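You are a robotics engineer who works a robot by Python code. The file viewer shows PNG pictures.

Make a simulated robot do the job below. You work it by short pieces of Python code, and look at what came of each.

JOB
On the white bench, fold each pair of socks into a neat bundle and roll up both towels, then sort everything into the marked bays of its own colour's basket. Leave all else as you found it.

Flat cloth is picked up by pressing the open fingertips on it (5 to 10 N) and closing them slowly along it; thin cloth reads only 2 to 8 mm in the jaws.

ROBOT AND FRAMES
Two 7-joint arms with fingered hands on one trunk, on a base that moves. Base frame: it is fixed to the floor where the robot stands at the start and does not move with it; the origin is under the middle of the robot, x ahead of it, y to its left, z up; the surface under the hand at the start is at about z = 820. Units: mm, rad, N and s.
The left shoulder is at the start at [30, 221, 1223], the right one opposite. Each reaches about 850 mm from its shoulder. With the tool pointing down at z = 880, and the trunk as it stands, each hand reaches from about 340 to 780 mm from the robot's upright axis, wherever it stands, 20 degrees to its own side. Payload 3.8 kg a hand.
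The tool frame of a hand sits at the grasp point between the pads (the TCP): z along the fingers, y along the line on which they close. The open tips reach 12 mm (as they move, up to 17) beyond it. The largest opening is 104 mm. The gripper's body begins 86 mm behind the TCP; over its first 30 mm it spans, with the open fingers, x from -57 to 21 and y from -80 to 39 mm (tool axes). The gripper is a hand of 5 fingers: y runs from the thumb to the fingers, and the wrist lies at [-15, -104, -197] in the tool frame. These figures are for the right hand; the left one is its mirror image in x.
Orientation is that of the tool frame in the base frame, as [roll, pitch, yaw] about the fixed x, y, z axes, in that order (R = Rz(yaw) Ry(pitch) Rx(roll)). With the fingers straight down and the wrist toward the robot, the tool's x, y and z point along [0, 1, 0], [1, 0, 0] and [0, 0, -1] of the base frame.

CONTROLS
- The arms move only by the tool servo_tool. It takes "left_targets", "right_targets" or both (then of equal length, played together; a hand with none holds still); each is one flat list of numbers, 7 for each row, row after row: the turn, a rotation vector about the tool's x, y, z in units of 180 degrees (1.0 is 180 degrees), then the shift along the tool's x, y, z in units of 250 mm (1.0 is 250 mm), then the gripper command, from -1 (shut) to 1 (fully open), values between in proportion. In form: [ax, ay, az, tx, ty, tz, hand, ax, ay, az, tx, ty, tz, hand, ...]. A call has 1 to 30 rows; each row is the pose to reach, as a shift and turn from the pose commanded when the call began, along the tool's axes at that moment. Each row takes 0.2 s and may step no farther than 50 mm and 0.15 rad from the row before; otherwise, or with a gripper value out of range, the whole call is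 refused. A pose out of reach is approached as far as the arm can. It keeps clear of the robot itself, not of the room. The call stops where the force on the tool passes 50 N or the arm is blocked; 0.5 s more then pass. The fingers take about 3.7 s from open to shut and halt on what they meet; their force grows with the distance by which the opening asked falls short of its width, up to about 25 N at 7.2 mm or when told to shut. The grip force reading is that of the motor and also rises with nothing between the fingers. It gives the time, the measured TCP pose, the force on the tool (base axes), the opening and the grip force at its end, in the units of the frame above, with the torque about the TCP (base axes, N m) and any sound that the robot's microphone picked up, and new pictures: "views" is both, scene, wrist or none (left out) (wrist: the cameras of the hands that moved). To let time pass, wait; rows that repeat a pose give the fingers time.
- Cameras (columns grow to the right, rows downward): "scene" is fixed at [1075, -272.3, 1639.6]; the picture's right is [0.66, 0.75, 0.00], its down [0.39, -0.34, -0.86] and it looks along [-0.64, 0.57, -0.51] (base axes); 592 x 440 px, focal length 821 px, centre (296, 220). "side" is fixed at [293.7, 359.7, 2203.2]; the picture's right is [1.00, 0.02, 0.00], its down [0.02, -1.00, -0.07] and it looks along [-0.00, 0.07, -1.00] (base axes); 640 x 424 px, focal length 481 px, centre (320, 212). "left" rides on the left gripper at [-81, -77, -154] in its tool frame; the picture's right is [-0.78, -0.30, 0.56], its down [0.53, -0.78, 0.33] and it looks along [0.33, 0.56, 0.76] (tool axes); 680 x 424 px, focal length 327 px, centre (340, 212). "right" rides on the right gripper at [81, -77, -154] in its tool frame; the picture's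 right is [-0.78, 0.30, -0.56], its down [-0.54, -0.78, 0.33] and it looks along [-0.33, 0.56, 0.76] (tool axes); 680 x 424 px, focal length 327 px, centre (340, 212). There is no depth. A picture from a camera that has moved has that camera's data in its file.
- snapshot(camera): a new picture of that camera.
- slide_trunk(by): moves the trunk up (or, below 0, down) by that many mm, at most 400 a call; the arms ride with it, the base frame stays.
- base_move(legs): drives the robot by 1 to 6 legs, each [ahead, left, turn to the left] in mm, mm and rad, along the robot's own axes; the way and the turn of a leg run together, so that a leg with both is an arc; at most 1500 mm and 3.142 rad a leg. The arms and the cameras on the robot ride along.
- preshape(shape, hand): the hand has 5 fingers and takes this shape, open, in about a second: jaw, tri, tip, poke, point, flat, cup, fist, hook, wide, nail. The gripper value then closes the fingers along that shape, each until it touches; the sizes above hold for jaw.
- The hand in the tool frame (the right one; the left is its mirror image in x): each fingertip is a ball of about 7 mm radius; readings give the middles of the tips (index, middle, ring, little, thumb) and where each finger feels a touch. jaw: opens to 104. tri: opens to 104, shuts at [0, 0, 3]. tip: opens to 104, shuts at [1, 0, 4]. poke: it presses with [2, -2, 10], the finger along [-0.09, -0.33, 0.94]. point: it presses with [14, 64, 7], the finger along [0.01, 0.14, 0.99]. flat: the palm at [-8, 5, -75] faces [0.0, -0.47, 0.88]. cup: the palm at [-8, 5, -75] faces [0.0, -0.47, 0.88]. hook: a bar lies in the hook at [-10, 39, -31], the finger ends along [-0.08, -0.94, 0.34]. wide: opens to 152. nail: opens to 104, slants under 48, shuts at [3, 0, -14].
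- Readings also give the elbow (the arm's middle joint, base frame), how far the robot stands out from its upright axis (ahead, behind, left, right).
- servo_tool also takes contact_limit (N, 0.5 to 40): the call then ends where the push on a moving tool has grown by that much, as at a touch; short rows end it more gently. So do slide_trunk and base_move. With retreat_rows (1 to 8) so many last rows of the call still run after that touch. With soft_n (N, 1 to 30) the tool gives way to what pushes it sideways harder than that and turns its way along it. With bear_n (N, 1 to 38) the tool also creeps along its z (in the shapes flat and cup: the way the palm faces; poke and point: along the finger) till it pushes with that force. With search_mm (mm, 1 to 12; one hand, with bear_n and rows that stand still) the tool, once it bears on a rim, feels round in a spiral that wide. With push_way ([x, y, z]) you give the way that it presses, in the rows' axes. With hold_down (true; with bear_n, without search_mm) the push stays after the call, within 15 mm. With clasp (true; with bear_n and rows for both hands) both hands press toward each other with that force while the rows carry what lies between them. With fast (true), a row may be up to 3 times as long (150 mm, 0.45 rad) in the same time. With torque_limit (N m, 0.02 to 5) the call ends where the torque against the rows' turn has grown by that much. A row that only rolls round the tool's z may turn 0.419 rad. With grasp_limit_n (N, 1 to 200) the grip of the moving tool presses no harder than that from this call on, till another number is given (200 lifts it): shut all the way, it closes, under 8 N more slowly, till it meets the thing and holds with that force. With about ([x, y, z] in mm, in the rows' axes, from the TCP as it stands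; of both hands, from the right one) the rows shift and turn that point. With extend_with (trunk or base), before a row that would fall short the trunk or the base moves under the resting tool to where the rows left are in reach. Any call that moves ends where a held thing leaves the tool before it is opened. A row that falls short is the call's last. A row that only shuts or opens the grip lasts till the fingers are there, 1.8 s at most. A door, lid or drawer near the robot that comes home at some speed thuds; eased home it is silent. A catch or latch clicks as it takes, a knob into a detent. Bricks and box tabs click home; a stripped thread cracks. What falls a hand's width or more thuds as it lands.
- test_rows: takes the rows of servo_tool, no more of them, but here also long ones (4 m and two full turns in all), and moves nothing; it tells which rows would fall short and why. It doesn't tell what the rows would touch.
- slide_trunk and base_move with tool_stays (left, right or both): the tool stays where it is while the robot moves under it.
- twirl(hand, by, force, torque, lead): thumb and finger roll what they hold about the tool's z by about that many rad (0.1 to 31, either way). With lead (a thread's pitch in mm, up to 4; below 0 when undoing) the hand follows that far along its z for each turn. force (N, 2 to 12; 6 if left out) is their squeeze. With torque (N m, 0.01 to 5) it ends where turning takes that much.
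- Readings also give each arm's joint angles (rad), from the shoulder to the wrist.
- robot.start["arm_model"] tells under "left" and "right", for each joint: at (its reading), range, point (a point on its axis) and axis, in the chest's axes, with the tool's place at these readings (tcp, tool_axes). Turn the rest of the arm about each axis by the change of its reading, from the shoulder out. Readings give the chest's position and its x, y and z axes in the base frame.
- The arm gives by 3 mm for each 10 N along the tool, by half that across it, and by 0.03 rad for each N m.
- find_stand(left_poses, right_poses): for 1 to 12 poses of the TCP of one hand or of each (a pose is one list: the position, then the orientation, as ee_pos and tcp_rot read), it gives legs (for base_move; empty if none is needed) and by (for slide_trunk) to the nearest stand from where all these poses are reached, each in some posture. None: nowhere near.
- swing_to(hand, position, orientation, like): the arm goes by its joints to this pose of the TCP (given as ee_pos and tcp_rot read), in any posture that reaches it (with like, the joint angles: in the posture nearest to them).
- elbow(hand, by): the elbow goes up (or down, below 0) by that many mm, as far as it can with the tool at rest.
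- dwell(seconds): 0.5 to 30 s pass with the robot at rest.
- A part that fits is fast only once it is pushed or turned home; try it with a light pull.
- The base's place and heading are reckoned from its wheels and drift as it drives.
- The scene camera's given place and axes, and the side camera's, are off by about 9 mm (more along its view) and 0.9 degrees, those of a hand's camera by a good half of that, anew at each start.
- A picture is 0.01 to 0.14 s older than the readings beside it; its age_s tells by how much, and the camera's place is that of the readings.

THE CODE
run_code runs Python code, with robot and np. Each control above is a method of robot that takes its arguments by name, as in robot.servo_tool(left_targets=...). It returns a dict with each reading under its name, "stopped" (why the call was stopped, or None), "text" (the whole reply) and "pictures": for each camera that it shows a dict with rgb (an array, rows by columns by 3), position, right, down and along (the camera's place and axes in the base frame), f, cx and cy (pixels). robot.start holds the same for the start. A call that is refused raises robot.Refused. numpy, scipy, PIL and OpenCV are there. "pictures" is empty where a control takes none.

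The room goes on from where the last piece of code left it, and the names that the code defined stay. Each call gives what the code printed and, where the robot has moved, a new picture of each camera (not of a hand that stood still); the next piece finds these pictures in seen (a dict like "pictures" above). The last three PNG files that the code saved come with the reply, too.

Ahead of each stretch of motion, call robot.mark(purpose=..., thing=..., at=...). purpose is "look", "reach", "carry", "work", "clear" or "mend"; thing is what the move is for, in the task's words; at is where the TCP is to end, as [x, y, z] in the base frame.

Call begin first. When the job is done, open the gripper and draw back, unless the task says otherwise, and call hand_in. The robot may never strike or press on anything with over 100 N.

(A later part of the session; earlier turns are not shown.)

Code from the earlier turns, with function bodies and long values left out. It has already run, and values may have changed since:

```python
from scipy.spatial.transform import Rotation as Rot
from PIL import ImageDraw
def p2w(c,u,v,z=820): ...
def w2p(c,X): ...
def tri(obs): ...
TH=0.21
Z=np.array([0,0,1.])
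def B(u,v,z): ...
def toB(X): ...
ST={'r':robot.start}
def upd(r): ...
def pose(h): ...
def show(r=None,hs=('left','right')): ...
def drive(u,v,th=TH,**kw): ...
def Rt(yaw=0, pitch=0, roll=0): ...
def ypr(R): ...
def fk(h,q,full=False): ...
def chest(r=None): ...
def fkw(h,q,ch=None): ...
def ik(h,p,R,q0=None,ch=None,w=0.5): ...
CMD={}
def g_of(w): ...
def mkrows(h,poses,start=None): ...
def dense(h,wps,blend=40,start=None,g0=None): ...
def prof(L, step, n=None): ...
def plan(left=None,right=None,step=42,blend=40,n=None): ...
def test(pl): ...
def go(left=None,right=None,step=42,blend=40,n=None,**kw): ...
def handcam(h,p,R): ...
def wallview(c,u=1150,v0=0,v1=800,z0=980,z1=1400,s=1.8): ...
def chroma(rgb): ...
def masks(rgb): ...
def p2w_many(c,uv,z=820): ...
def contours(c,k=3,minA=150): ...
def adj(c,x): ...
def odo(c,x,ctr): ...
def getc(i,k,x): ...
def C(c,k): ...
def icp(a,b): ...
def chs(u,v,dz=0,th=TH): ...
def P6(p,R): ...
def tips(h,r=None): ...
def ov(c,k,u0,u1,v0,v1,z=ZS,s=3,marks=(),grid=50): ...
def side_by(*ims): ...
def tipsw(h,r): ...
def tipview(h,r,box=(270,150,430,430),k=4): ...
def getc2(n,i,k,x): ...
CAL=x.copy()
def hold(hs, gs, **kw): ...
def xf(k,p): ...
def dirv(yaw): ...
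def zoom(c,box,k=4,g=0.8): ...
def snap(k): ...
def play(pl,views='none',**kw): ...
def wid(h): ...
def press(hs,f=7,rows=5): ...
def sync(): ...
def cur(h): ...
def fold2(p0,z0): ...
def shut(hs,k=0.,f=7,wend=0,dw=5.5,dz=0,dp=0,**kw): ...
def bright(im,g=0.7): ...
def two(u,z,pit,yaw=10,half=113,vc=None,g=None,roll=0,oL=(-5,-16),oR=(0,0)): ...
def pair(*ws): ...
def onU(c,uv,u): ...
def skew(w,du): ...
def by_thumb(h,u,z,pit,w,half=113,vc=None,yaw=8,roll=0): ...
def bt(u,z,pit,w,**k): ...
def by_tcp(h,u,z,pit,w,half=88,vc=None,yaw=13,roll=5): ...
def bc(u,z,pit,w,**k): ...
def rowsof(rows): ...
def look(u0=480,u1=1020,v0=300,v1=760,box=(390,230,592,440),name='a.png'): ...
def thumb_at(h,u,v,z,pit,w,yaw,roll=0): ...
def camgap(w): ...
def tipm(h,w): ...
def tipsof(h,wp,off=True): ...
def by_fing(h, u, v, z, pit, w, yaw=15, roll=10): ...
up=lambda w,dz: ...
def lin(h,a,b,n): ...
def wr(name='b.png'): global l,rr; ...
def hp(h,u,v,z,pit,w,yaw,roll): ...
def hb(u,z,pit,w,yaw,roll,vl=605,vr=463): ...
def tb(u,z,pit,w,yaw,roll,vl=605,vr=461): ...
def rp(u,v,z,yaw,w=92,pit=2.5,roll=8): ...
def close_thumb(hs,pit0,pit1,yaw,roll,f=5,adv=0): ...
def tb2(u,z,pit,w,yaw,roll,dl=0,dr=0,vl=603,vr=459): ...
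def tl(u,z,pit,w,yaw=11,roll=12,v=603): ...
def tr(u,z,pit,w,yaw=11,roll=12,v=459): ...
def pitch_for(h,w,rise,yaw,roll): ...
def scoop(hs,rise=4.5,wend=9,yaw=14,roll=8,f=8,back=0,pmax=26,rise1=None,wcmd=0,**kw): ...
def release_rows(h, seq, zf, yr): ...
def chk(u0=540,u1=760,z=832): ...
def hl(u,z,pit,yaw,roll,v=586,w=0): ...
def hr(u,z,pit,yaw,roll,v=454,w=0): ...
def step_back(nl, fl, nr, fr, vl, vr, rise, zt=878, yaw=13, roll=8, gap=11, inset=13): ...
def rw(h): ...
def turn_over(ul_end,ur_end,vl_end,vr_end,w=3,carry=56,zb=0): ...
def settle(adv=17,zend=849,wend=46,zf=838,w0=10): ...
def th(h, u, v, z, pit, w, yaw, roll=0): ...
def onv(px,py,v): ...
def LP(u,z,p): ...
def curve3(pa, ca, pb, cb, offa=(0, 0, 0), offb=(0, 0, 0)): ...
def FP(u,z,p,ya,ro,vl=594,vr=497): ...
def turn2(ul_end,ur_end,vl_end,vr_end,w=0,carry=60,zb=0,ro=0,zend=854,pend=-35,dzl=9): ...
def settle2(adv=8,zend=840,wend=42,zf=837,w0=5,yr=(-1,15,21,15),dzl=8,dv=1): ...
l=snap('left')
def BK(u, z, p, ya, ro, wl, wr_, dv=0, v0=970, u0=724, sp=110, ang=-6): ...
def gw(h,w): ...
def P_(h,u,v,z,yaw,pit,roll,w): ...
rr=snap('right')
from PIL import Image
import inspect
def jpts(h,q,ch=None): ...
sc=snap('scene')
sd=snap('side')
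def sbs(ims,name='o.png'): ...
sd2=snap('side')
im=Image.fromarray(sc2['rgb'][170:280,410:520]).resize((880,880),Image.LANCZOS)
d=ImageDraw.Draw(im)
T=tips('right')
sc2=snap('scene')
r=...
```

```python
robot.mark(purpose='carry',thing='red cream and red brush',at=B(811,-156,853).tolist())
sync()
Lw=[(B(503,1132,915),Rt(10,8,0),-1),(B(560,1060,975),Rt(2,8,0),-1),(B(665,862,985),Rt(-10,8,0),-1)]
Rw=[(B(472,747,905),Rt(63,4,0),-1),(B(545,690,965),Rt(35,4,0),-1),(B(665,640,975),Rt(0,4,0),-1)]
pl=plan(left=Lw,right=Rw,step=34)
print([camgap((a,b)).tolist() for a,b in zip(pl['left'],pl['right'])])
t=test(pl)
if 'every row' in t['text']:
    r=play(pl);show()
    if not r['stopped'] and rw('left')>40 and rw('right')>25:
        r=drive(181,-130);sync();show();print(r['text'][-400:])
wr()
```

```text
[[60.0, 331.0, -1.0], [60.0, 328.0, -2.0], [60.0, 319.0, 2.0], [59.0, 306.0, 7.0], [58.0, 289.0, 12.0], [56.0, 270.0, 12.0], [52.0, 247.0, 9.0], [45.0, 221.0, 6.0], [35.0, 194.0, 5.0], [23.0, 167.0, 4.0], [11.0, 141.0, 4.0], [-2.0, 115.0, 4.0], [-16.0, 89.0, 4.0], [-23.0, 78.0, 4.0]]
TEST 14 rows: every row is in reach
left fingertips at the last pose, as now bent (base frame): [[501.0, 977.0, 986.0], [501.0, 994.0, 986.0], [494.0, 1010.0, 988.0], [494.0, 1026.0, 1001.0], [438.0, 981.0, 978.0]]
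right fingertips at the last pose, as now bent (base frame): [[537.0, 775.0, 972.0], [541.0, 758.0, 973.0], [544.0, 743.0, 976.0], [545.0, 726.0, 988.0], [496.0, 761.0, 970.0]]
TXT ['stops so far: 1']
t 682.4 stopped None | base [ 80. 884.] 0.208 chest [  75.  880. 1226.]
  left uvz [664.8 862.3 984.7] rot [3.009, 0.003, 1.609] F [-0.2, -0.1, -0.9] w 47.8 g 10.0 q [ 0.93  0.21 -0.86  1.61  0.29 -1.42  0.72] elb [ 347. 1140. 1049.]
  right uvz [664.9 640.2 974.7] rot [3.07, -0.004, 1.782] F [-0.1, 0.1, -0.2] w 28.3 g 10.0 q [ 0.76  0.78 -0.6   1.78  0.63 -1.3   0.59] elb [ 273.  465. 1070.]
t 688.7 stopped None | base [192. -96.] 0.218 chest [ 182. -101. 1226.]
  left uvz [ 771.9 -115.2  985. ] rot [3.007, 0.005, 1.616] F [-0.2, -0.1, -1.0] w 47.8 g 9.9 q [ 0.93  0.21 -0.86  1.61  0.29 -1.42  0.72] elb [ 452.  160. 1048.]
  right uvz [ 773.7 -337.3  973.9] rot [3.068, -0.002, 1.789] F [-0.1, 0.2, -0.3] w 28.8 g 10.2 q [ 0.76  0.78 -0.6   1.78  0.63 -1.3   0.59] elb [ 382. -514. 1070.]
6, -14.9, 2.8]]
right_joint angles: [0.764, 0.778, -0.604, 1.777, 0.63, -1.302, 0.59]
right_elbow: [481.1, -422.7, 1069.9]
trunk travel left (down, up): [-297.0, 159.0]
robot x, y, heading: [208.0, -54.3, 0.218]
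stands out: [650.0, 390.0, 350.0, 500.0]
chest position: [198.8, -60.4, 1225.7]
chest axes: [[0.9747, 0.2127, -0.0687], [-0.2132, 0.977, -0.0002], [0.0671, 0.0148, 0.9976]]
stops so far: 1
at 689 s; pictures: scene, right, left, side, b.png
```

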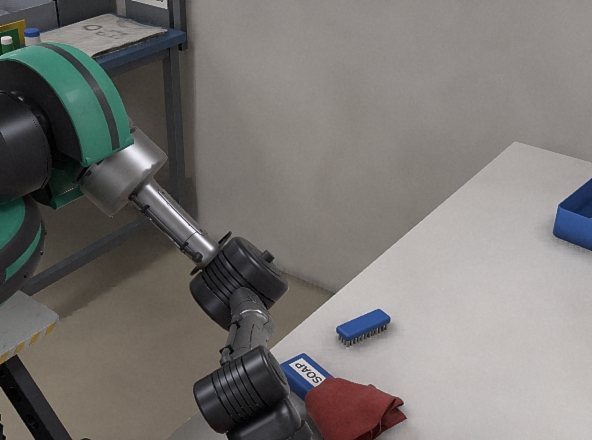

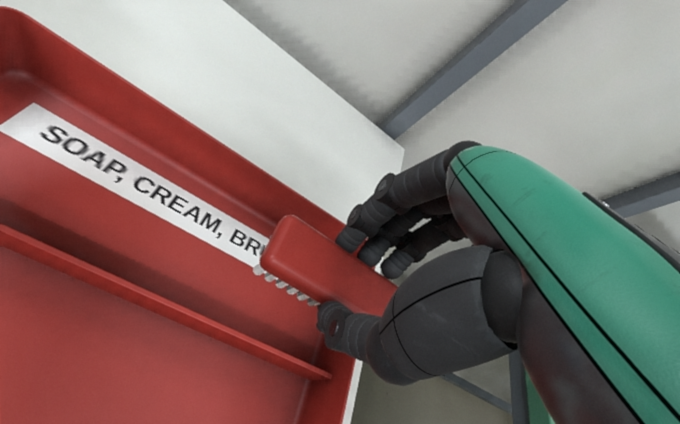

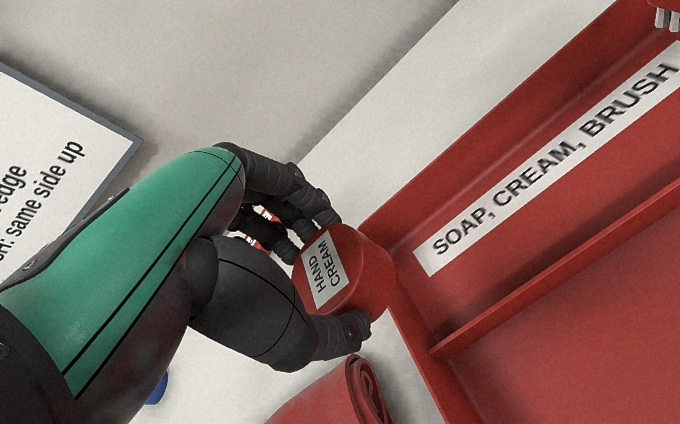

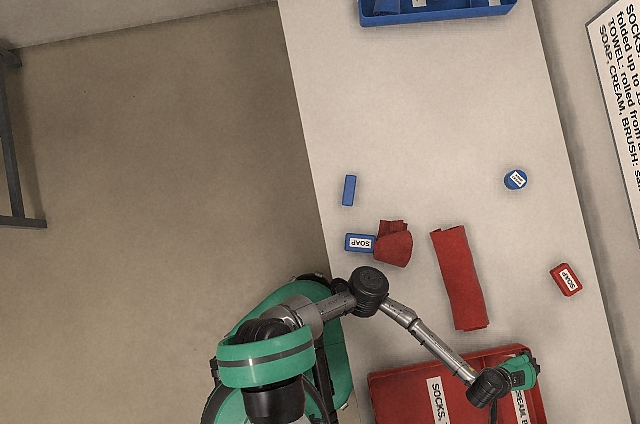

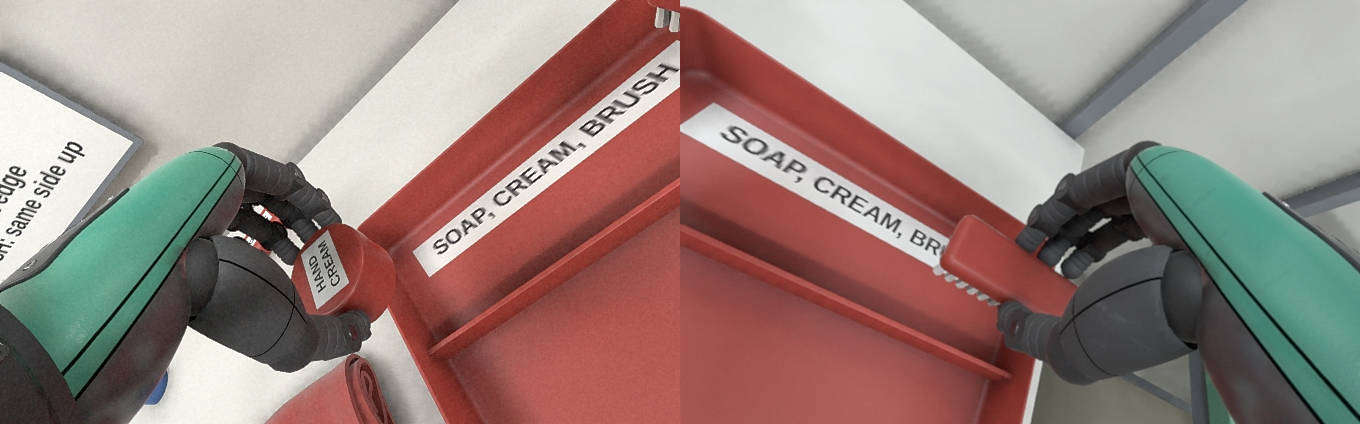

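```python
sbs([ov(l,'left',700,920,-450,-60,z=832,s=2,grid=20),ov(rr,'right',700,920,-450,-60,z=824,s=2,grid=20)],'o.png')
sbs([ov(l,'left',700,920,-450,-60,z=903,s=2,grid=20),ov(rr,'right',700,920,-450,-60,z=895,s=2,grid=20)],'o2.png')
redL,redR=l,rr
```

```text
at 689 s; pictures: o.png, o2.png
```

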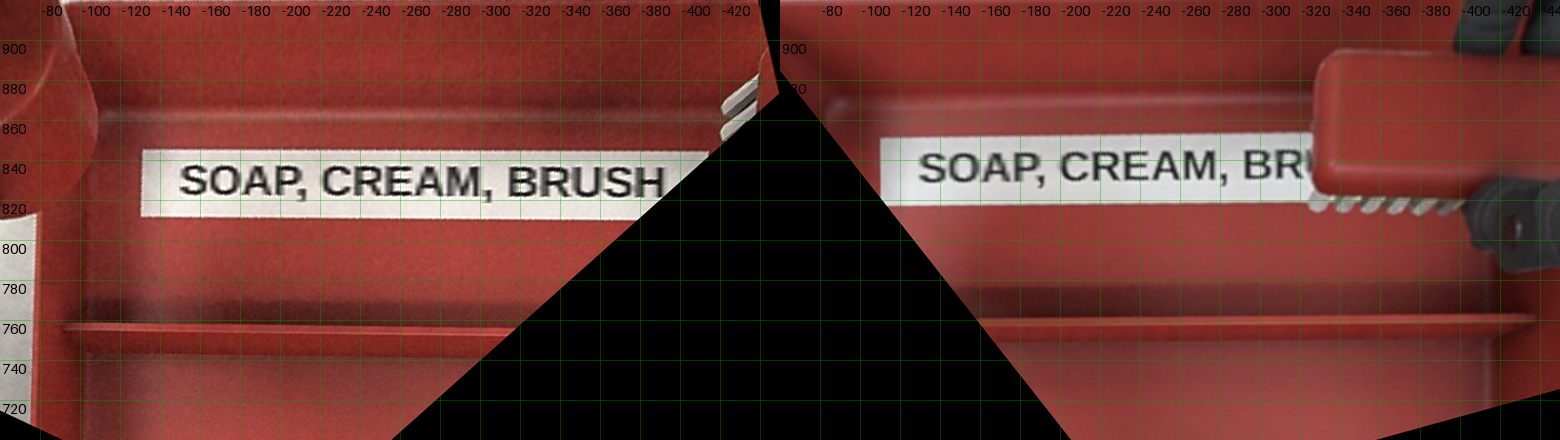

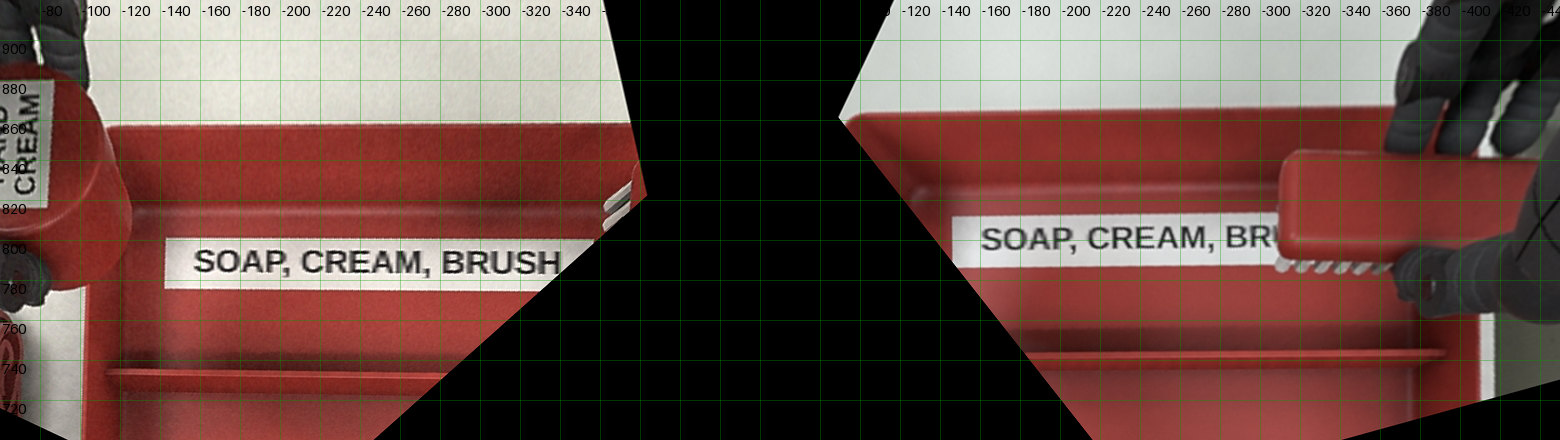

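```python
robot.mark(purpose='carry',thing='red cream and red brush',at=B(798,-161,853).tolist())
Lw=[(B(798,-161,945),Rt(-4,9,0),-1),(B(798,-161,910),Rt(-4,9,0),-1)]
Rw=[(B(807,-353,938),Rt(0.5,4,0),-1),(B(807,-353,902),Rt(0.5,4,0),-1)]
pl=plan(left=Lw,right=Rw,step=26,blend=20)
print(camgap((pl['left'][-1],pl['right'][-1])))
t=test(plan(left=[(B(798,-161,850),Rt(-4,9,0),-1)],right=[(B(807,-353,842),Rt(0.5,4,0),-1)]))
r=play(pl);show()
r=go(left=[(B(798,-161,859),Rt(-4,9,0),-1)],right=[(B(807,-353,851),Rt(0.5,4,0),-1)],step=13,contact_limit=4);show()
for h in('left','right'):print(h,r.get(h+'_touch'))
wr()
```

```text
[-26.  38.  -0.]
TEST 5 rows: every row is in reach
left fingertips at the last pose, as now bent (base frame): [[844.0, 8.0, 852.0], [843.0, 24.0, 852.0], [834.0, 39.0, 854.0], [832.0, 55.0, 867.0], [782.0, 5.0, 843.0]]
right fingertips at the last pose, as now bent (base frame): [[882.0, -166.0, 840.0], [886.0, -182.0, 840.0], [890.0, -198.0, 843.0], [889.0, -214.0, 855.0], [842.0, -180.0, 838.0]]
TXT ['stops so far: 1']
t 690.8 stopped None | base [192. -96.] 0.218 chest [ 182. -101. 1226.]
  left uvz [ 796.9 -160.8  911.1] rot [2.986, 0.0, 1.707] F [0.0, -0.3, -0.6] w 47.8 g 9.8 q [ 0.91  0.04 -0.95  1.3   0.09 -1.25  0.87] elb [ 450.  109. 1041.]
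  right uvz [ 806.5 -353.3  902.2] rot [3.068, -0.002, 1.791] F [-0.1, 0.1, -0.1] w 28.5 g 10.6 q [ 0.73  0.7  -0.64  1.54  0.58 -1.1   0.51] elb [ 386. -496. 1053.]
TXT ['stops so far: 1']
t 693.8 stopped None | base [192. -96.] 0.218 chest [ 182. -101. 1226.]
  left uvz [ 798.4 -159.9  859.6] rot [2.985, -0.003, 1.718] F [1.7, 0.2, 2.1] w 47.6 g 9.9 q [ 0.86  0.02 -0.97  1.19  0.03 -1.13  0.91] elb [ 439.  103. 1029.]
  right uvz [ 807.2 -352.7  850.9] rot [3.077, 0.004, 1.792] F [0.0, 0.0, -0.3] w 28.8 g 10.6 q [ 0.69  0.66 -0.67  1.45  0.53 -1.    0.51] elb [ 382. -485. 1039.]
left [[-5.5, 26.4, 3.6], [10.1, 27.3, 3.9], None, None, [-0.3, -26.9, 1.6]]
right [[6.0, 15.9, 2.8], [-11.0, 15.9, 3.5], [-26.9, 16.0, 2.0], None, [0.1, -16.0, 2.2]]
at 694 s; pictures: scene, right, left, side, b.png
```

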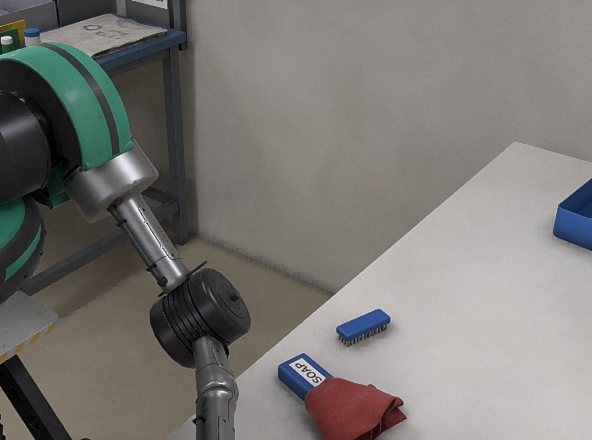

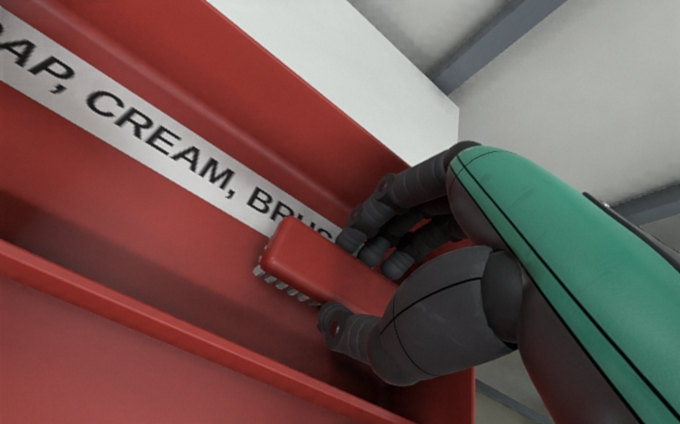

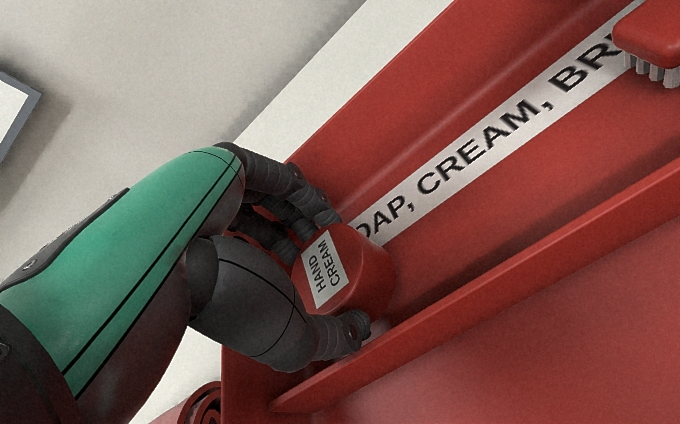

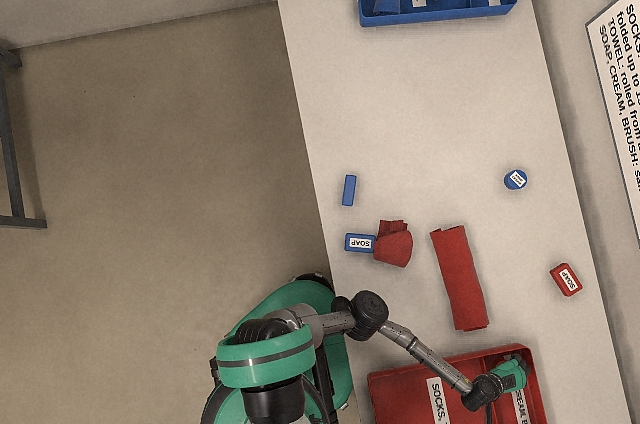

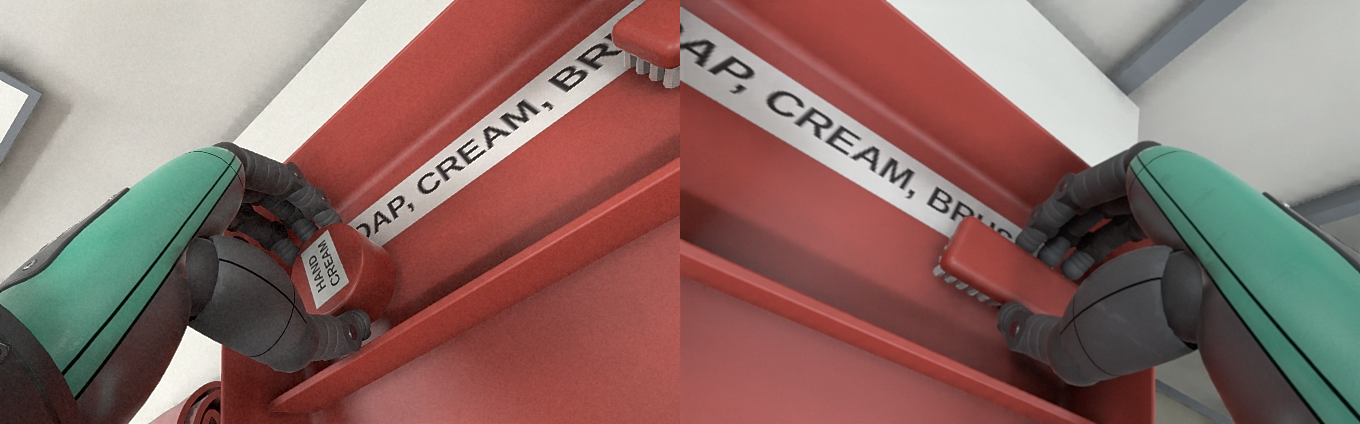

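```python
r=ST['r'];print(r['left_wrist_torque'],r['left_force'],r.get('left_mean force'))
r=go(right=[(B(807,-353,838),Rt(0.5,4,0),-1)],step=4,contact_limit=2.5);show()
print(r['left_wrist_torque'],r['left_force'],r['right_wrist_torque'])
wr()
ov(l,'left',700,920,-300,-60,z=838,s=3,grid=20).save('o.png')
```

```text
[-0.03, 0.15, 0.02] [1.7, 0.2, 2.1] None
STOP stopped in row 4 (right hand): the force on the tool changed by as much as was asked; the commanded pose now lies on the row's line, as far along as the tool got
TXT ['stops so far: 1', "stopped in row 4 (right hand): the force on the tool changed by as much as was asked; the commanded pose now lies on the row's line, as far along as the tool got"]
t 695.2 stopped stopped in row 4 (right hand): the force on the tool changed by as much as was asked; the commanded pose now lies on the row's line, as far along as the tool got | base [192. -96.] 0.218 chest [ 182. -101. 1226.]
  left uvz [ 797.9 -160.5  859.6] rot [2.986, -0.003, 1.716] F [0.5, 0.7, 0.0] w 47.6 g 9.8 q [ 0.86  0.02 -0.98  1.19  0.03 -1.13  0.91] elb [ 439.  102. 1029.]
  right uvz [ 807.2 -352.7  845.9] rot [3.075, 0.004, 1.792] F [0.4, 0.1, 0.9] w 28.8 g 9.9 q [ 0.68  0.65 -0.67  1.44  0.52 -0.98  0.5 ] elb [ 381. -484. 1038.]
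[-0.06, 0.02, -0.03] [0.5, 0.7, 0.0] [-0.02, -0.02, -0.02]
at 695 s; pictures: scene, right, side, b.png, o.png
```

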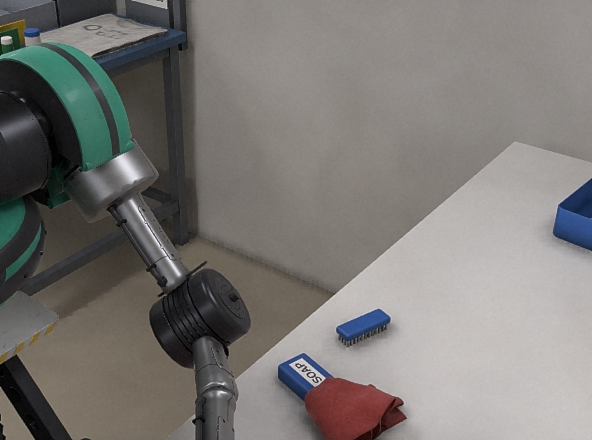

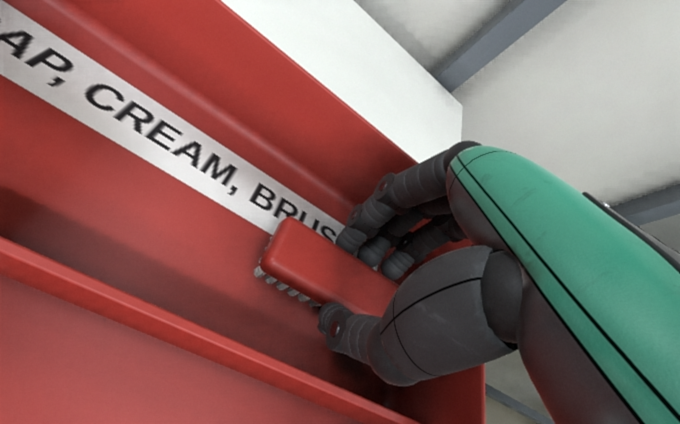

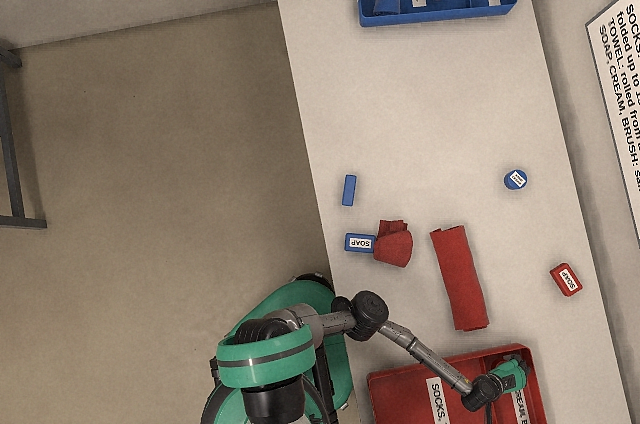

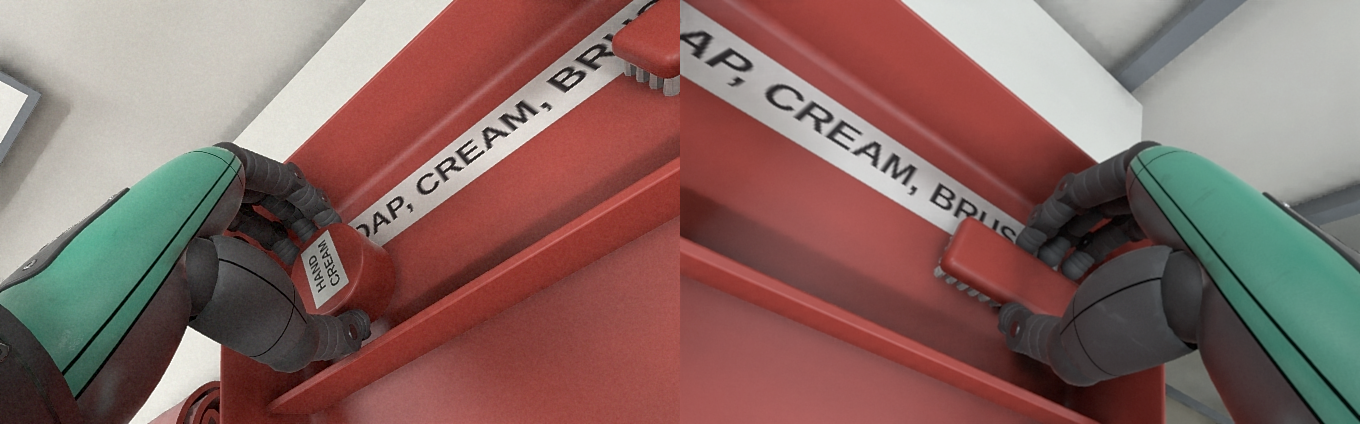

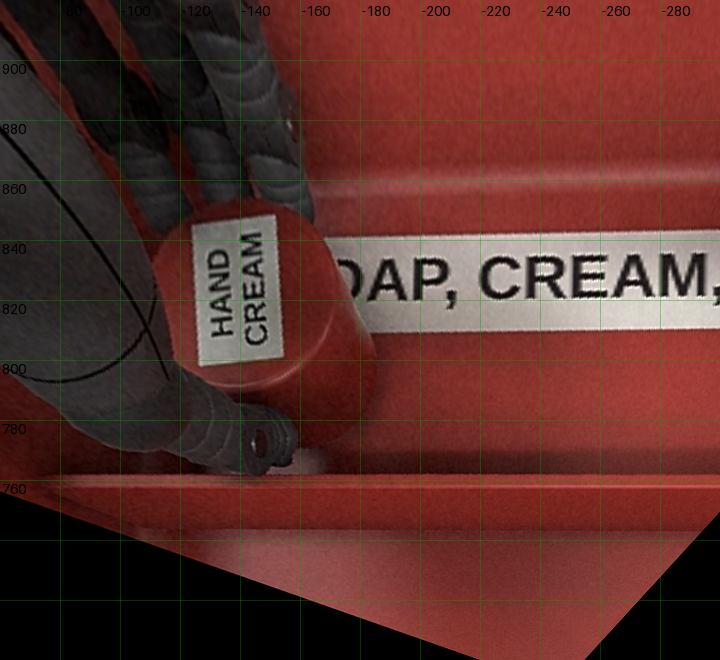

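```python
robot.mark(purpose='clear',thing='red cream and red brush',at=B(790,-160,975).tolist())
sync()
r=hold(['left','right'],{'left':[gw('left',63)],'right':[gw('right',48)]});show()
for h in('left','right'):print(h,r.get(h+'_touch'))
pL,RL=pose('left');pR,RR_=pose('right')
r=go(left=[(pL+Z*65,RL,gw('left',63)),(B(780,-140,985),Rt(-4,9,0),gw('left',80))],right=[(pR+Z*65,RR_,gw('right',48)),(B(780,-360,975),Rt(0,4,0),gw('right',80))],step=26,blend=20);show()
wr()
Image.fromarray(sc2['rgb'][60:420,160:460]).resize((900,1080),Image.LANCZOS).save('z.png')
Image.fromarray(sd2['rgb'][0:240,80:380]).resize((1200,960),Image.LANCZOS).save('z2.png')
```

```text
TXT ['stops so far: 1']
t 697.0 stopped None | base [192. -96.] 0.218 chest [ 182. -101. 1226.]
  left uvz [ 798.3 -160.2  859.8] rot [2.988, -0.003, 1.716] F [1.3, 0.5, 1.2] w 64.2 g 0.0 q [ 0.86  0.02 -0.97  1.19  0.03 -1.13  0.91] elb [ 440.  102. 1029.]
  right uvz [ 807.3 -352.7  845.7] rot [3.075, 0.0, 1.789] F [-0.1, 0.1, -0.1] w 46.9 g 0.1 q [ 0.68  0.65 -0.67  1.44  0.52 -0.98  0.51] elb [ 381. -484. 1038.]
left [None, None, None, None, [-1.2, -54.0, -13.7]]
right None
TXT ['stops so far: 1']
t 699.0 stopped None | base [192. -96.] 0.218 chest [ 182. -101. 1226.]
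  left uvz [ 779.3 -140.   984.9] rot [2.983, 0.0, 1.71] F [-0.3, -0.2, 0.0] w 79.1 g 0.1 q [ 0.94  0.1  -0.88  1.52  0.15 -1.45  0.81] elb [ 457.  128. 1049.]
  right uvz [ 779.6 -360.3  974.8] rot [3.074, 0.0, 1.777] F [-0.1, -0.1, 0.0] w 79.8 g 0.1 q [ 0.75  0.79 -0.56  1.74  0.65 -1.29  0.54] elb [ 380. -517. 1070.]
at 699 s; pictures: scene, right, left, side, b.png, z.png, z2.png
```

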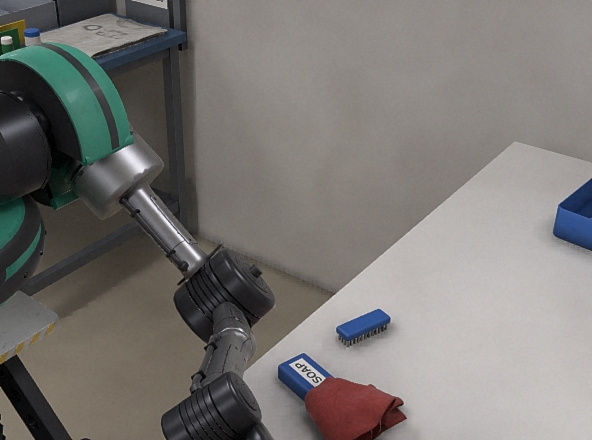

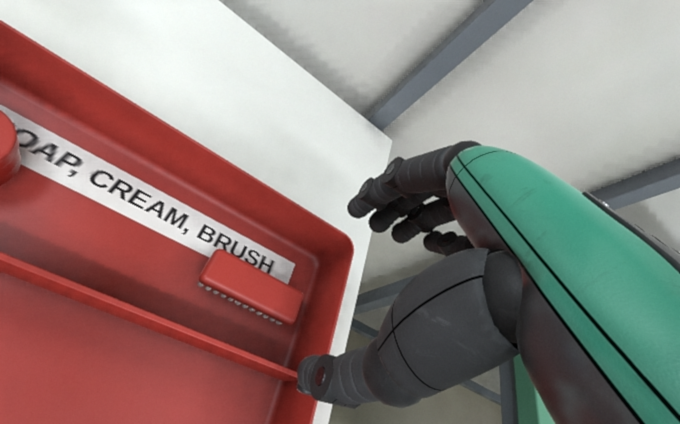

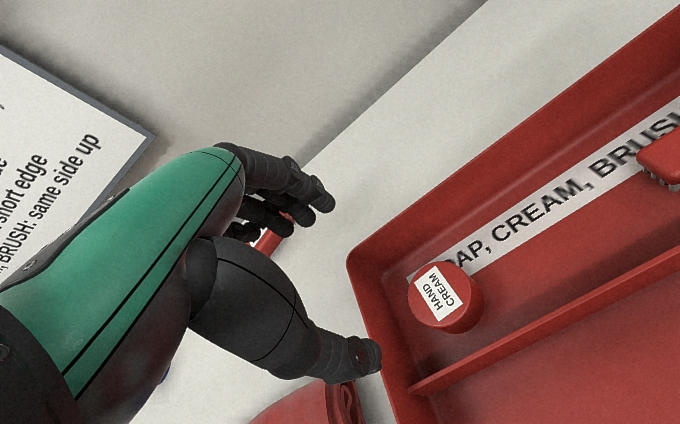

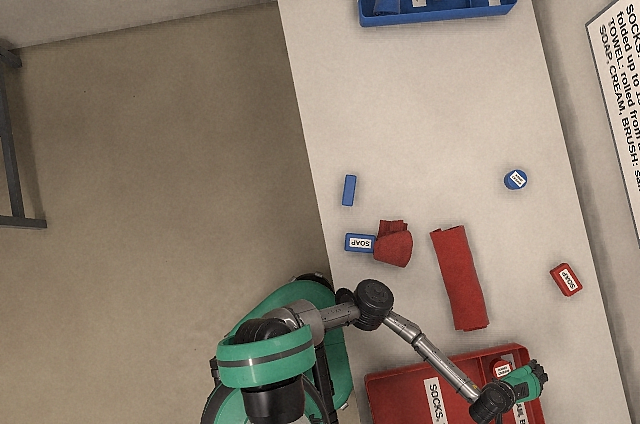

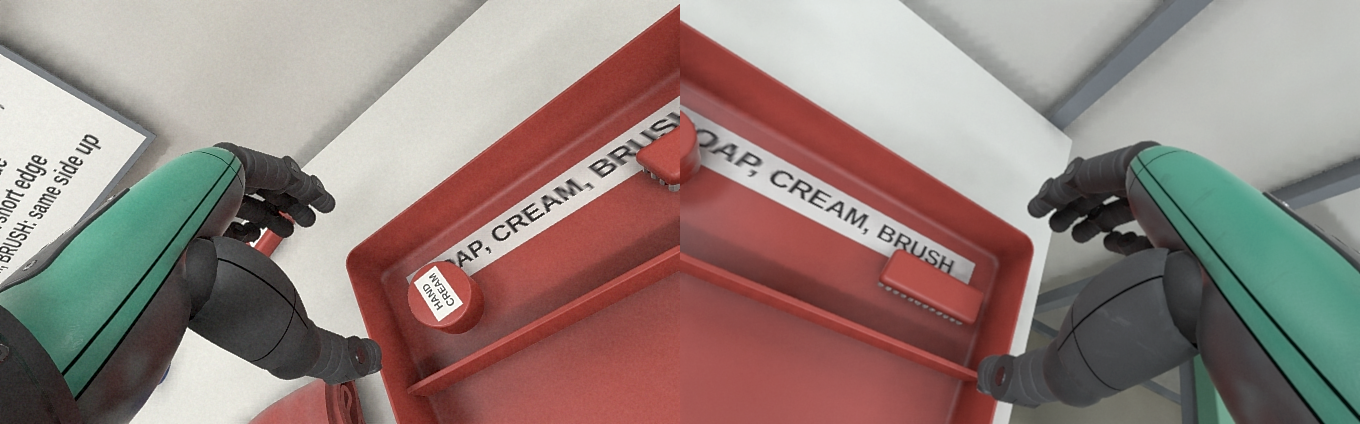

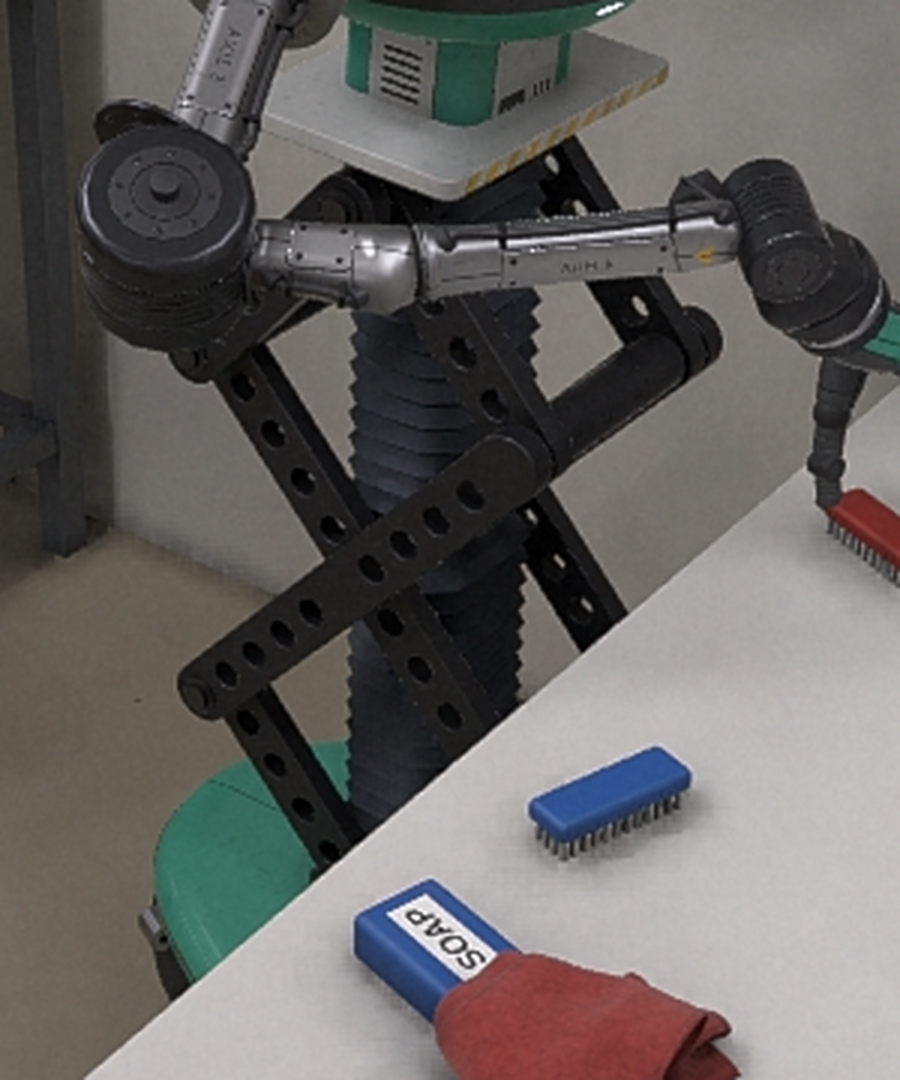

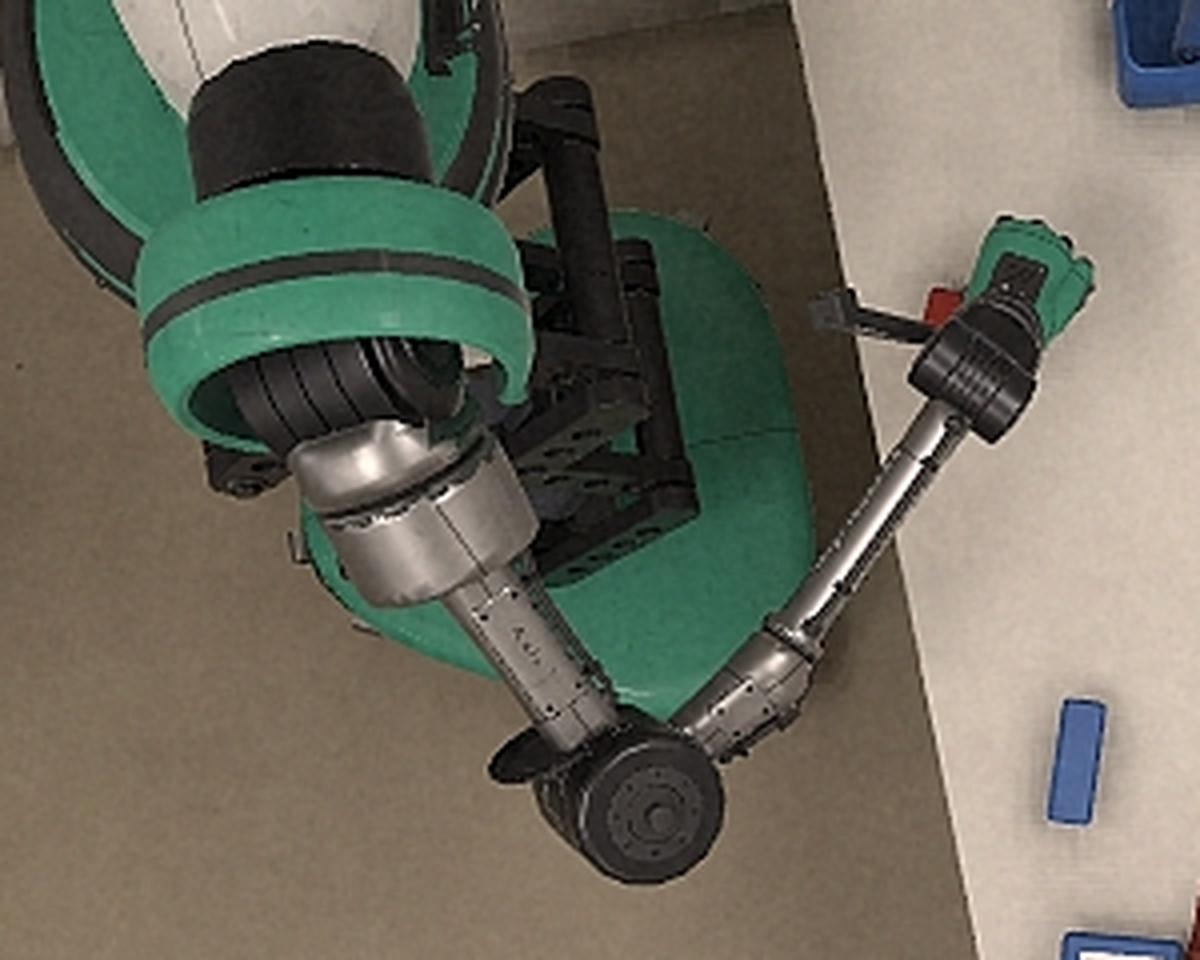

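```python
sd3=snap('side')
sbs([ov(sd,'side',400,920,-340,-40,z=895,s=1.6,grid=20),ov(sd3,'side',400,920,-340,-40,z=895,s=1.6,grid=20)],'o.png')
sbs([ov(l,'left',700,920,-450,-60,z=836,s=2,grid=20),ov(rr,'right',700,920,-450,-60,z=824,s=2,grid=20)],'o2.png')
redL,redR=l,rr
ov(sd3,'side',960,1120,-30,140,z=850,s=5,grid=20).save('o3.png')
```

```text
at 699 s; pictures: o.png, o2.png, o3.png
```

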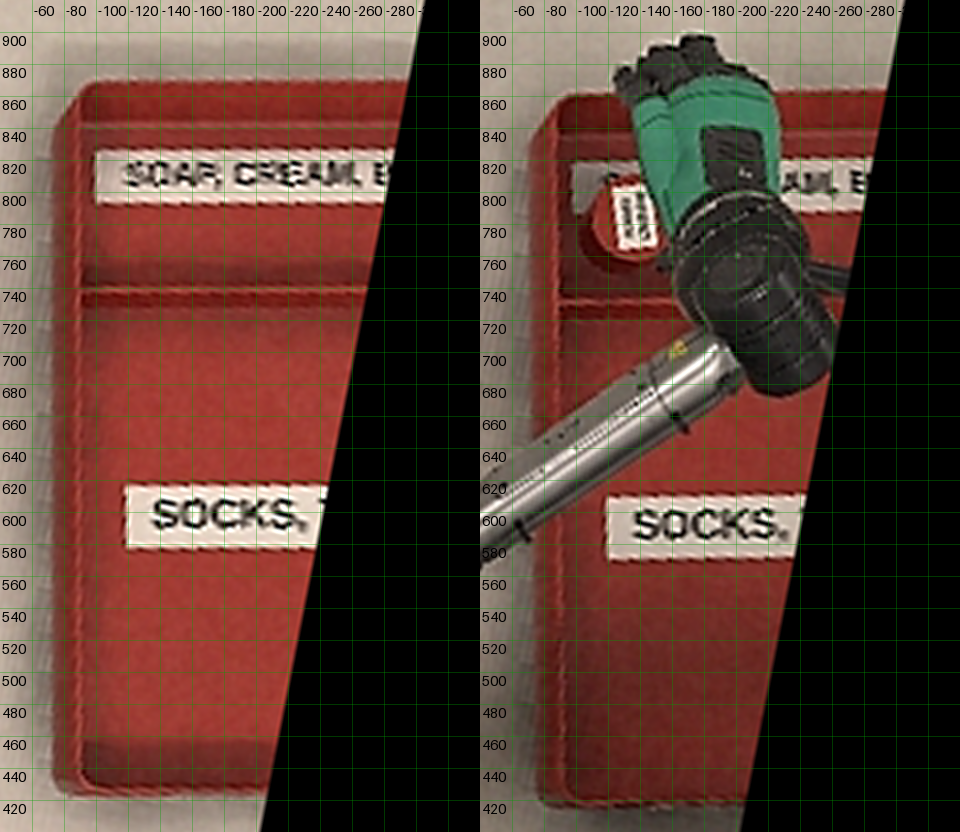

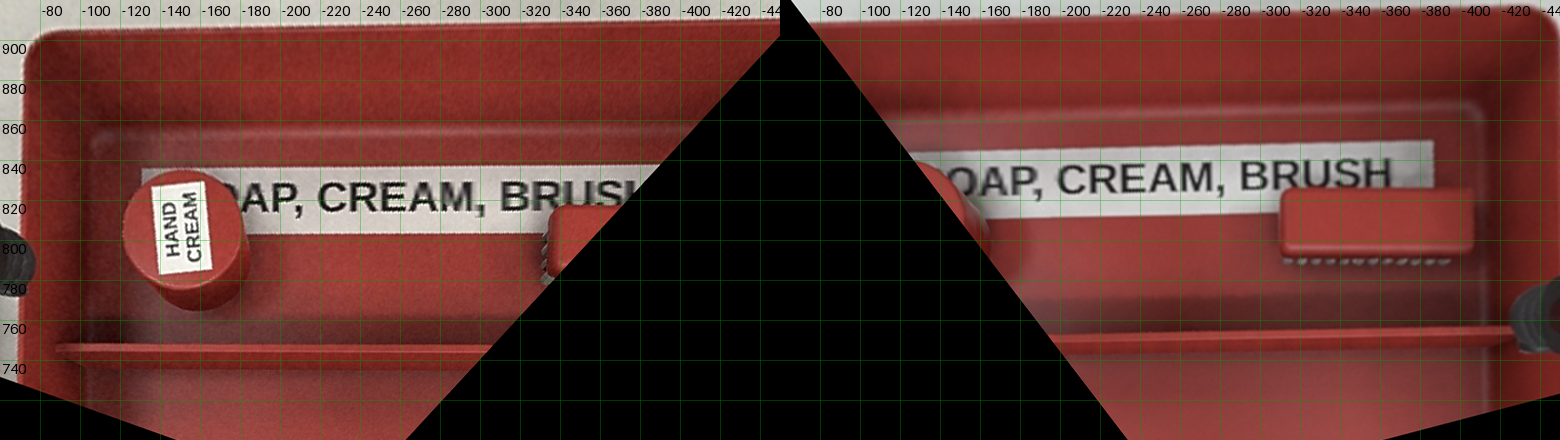

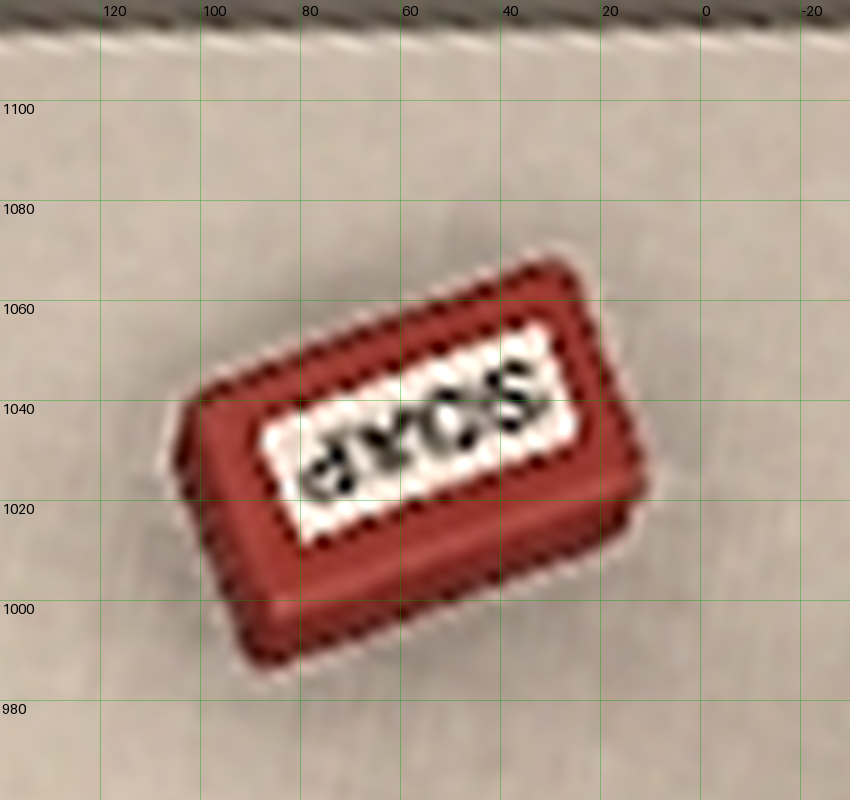

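```python
a,b=C(sc2,'scene'),C(sd2,'side')
for o in [((336.7,211.7),(235,99)),((393.3,173.3),(221,25))]:
    X,e=tri([(a,*o[0]),(b,*o[1])]);print(np.round(toB(X)-[80,884,0]),e)
for px in [(284,140),(258,55),(278,168),(235,178),(155,125)]:
    print('base',np.round(toB(p2w(b,*px,250))-[80,884,0]))
def chlow(u,v,th=TH,dz=-130,fw=44,bow=None):
    c,Cm=chs(u,v,0,th);f=np.array([np.cos(th),np.sin(th),0]);lft=np.array([-np.sin(th),np.cos(th),0])
    M=Rot.from_rotvec(lft*np.radians(bow if bow is not None else 0)).as_matrix()
    return c+f*fw+Z*dz,M@Cm
tg=B(1030,42,847)
for nm,ch in [('up 0',chs(192,-96,0,.218)),('up -15',chs(192,-96,0,TH-.26)),('up -25',chs(192,-96,0,TH-.44)),('up -30',chs(192,-96,0,TH-.52)),('low',chlow(192,-96,.218)),('low -10',chlow(192,-96,TH-.17))]:
    for R,rn in [(Rt(20,12,0),'p12'),(Rt(20,16,0),'p16'),(Rt(20,16,-15),'p16 r15'),(Rt(20,20,-15),'p20 r15'),(Rt(20,20,0),'p20')]:
        q,e=ik('left',tg,R,ch=ch);print(nm,rn,np.round(q,2),round(e,1),np.round(jpts('left',q,ch)[3]))
print(robot.find_stand(left_poses=[list(tg)+list(Rot.from_matrix(Rt(20,15,0)).as_euler('xyz'))]))
```

```text
[ 124. -122.  795.] [[-0.2, 0.0], [0.1, -0.1]]
[123. 113. 787.] [[0.0, -0.0], [-0.0, 0.0]]
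base [ 229. -147.  250.]
base [190. 226. 250.]
base [ 183. -256.  250.]
base [   3. -263.  250.]
base [-280.   16.  250.]
up 0 p12 [ 1.25 -0.06 -1.08  0.19  0.16 -0.5   1.14] 75.0 [ 495.   80. 1127.]
up 0 p16 [ 1.26 -0.05 -1.24  0.19  0.17 -0.48  1.27] 70.8 [ 493.   78. 1124.]
up 0 p16 r15 [ 1.23 -0.01 -1.1   0.19  0.23 -0.32  1.24] 59.5 [ 493.   92. 1119.]
up 0 p20 r15 [ 1.22 -0.01 -1.14  0.19  0.06 -0.29  1.42] 56.1 [ 492.   91. 1115.]
up 0 p20 [ 1.24 -0.06 -1.24  0.19  0.04 -0.47  1.39] 67.3 [ 492.   77. 1120.]
up -15 p12 [ 1.21  0.15 -0.47  0.19 -0.21 -0.59  0.99] 26.7 [ 551.   64. 1126.]
up -15 p16 [ 1.22  0.17 -0.8   0.19 -0.06 -0.57  1.15] 21.9 [ 549.   62. 1122.]
up -15 p16 r15 [ 1.17  0.2  -0.42  0.19 -0.05 -0.37  0.95] 8.7 [ 549.   81. 1117.]
up -15 p20 r15 [ 1.16  0.2  -0.54  0.19 -0.15 -0.32  1.15] 4.6 [ 547.   79. 1112.]
up -15 p20 [ 1.2   0.17 -0.88  0.19 -0.12 -0.55  1.29] 17.9 [ 547.   60. 1117.]
up -25 p12 [ 1.12  0.44 -0.74  0.41  0.14 -0.75  1.03] 0.0 [ 581.   76. 1107.]
up -25 p16 [ 1.05  0.48 -0.74  0.54  0.04 -0.77  1.14] 0.0 [ 574.   92. 1091.]
up -25 p16 r15 [ 0.86  0.58 -0.53  0.75  0.15 -0.61  1.1 ] 0.0 [ 554.  136. 1065.]
up -25 p20 r15 [ 0.82  0.59 -0.53  0.8   0.02 -0.58  1.21] 0.0 [ 547.  141. 1057.]
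up -25 p20 [ 1.    0.5  -0.75  0.62 -0.06 -0.78  1.25] 0.0 [ 568.  102. 1081.]
up -30 p12 [ 0.96  0.61 -0.63  0.68  0.14 -0.86  1.05] 0.0 [ 583.  105. 1085.]
up -30 p16 [ 0.91  0.63 -0.64  0.75  0.05 -0.85  1.15] 0.0 [ 577.  114. 1076.]
up -30 p16 r15 [ 0.73  0.7  -0.44  0.89  0.16 -0.66  1.13] 0.0 [ 556.  149. 1056.]
up -30 p20 r15 [ 0.68  0.69 -0.42  0.93  0.03 -0.63  1.23] 0.0 [ 549.  153. 1049.]
up -30 p20 [ 0.86  0.63 -0.63  0.8  -0.06 -0.85  1.24] 0.0 [ 571.  119. 1067.]
low p12 [ 1.46 -0.09 -1.1   0.19  0.43 -0.79  0.89] 13.9 [ 551.   70. 1056.]
low p16 [ 1.45 -0.1  -1.05  0.19  0.29 -0.77  0.95] 7.4 [ 550.   67. 1052.]
low p16 r15 [ 1.25  0.08 -0.71  0.56  0.22 -0.75  0.87] 0.0 [ 544.  125. 1004.]
low p20 r15 [ 1.2   0.11 -0.73  0.67  0.13 -0.74  0.96] 0.0 [538. 135. 988.]
low p20 [ 1.43 -0.11 -1.07  0.19  0.21 -0.74  1.03] 1.4 [ 549.   65. 1047.]
low -10 p12 [ 1.23  0.27 -0.72  0.72  0.14 -1.08  0.87] 0.0 [ 580.  115. 1000.]
low -10 p16 [ 1.18  0.3  -0.73  0.81  0.08 -1.07  0.93] 0.0 [574. 125. 986.]
low -10 p16 r15 [ 1.04  0.39 -0.58  0.99  0.2  -0.93  0.92] 0.0 [556. 159. 957.]
low -10 p20 r15 [ 1.    0.41 -0.59  1.05  0.13 -0.89  0.98] 0.0 [550. 165. 948.]
low -10 p20 [ 1.14  0.32 -0.75  0.89  0.01 -1.06  1.  ] 0.0 [569. 133. 975.]
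{'stopped': None, 'text': 'legs: [[0.0, 0.0, -1.047]]\nby: -100.0', 'legs': [[0.0, 0.0, -1.047]], 'by': -100.0, 'pictures': {}}
at 699 s; pictures: scene, side
```

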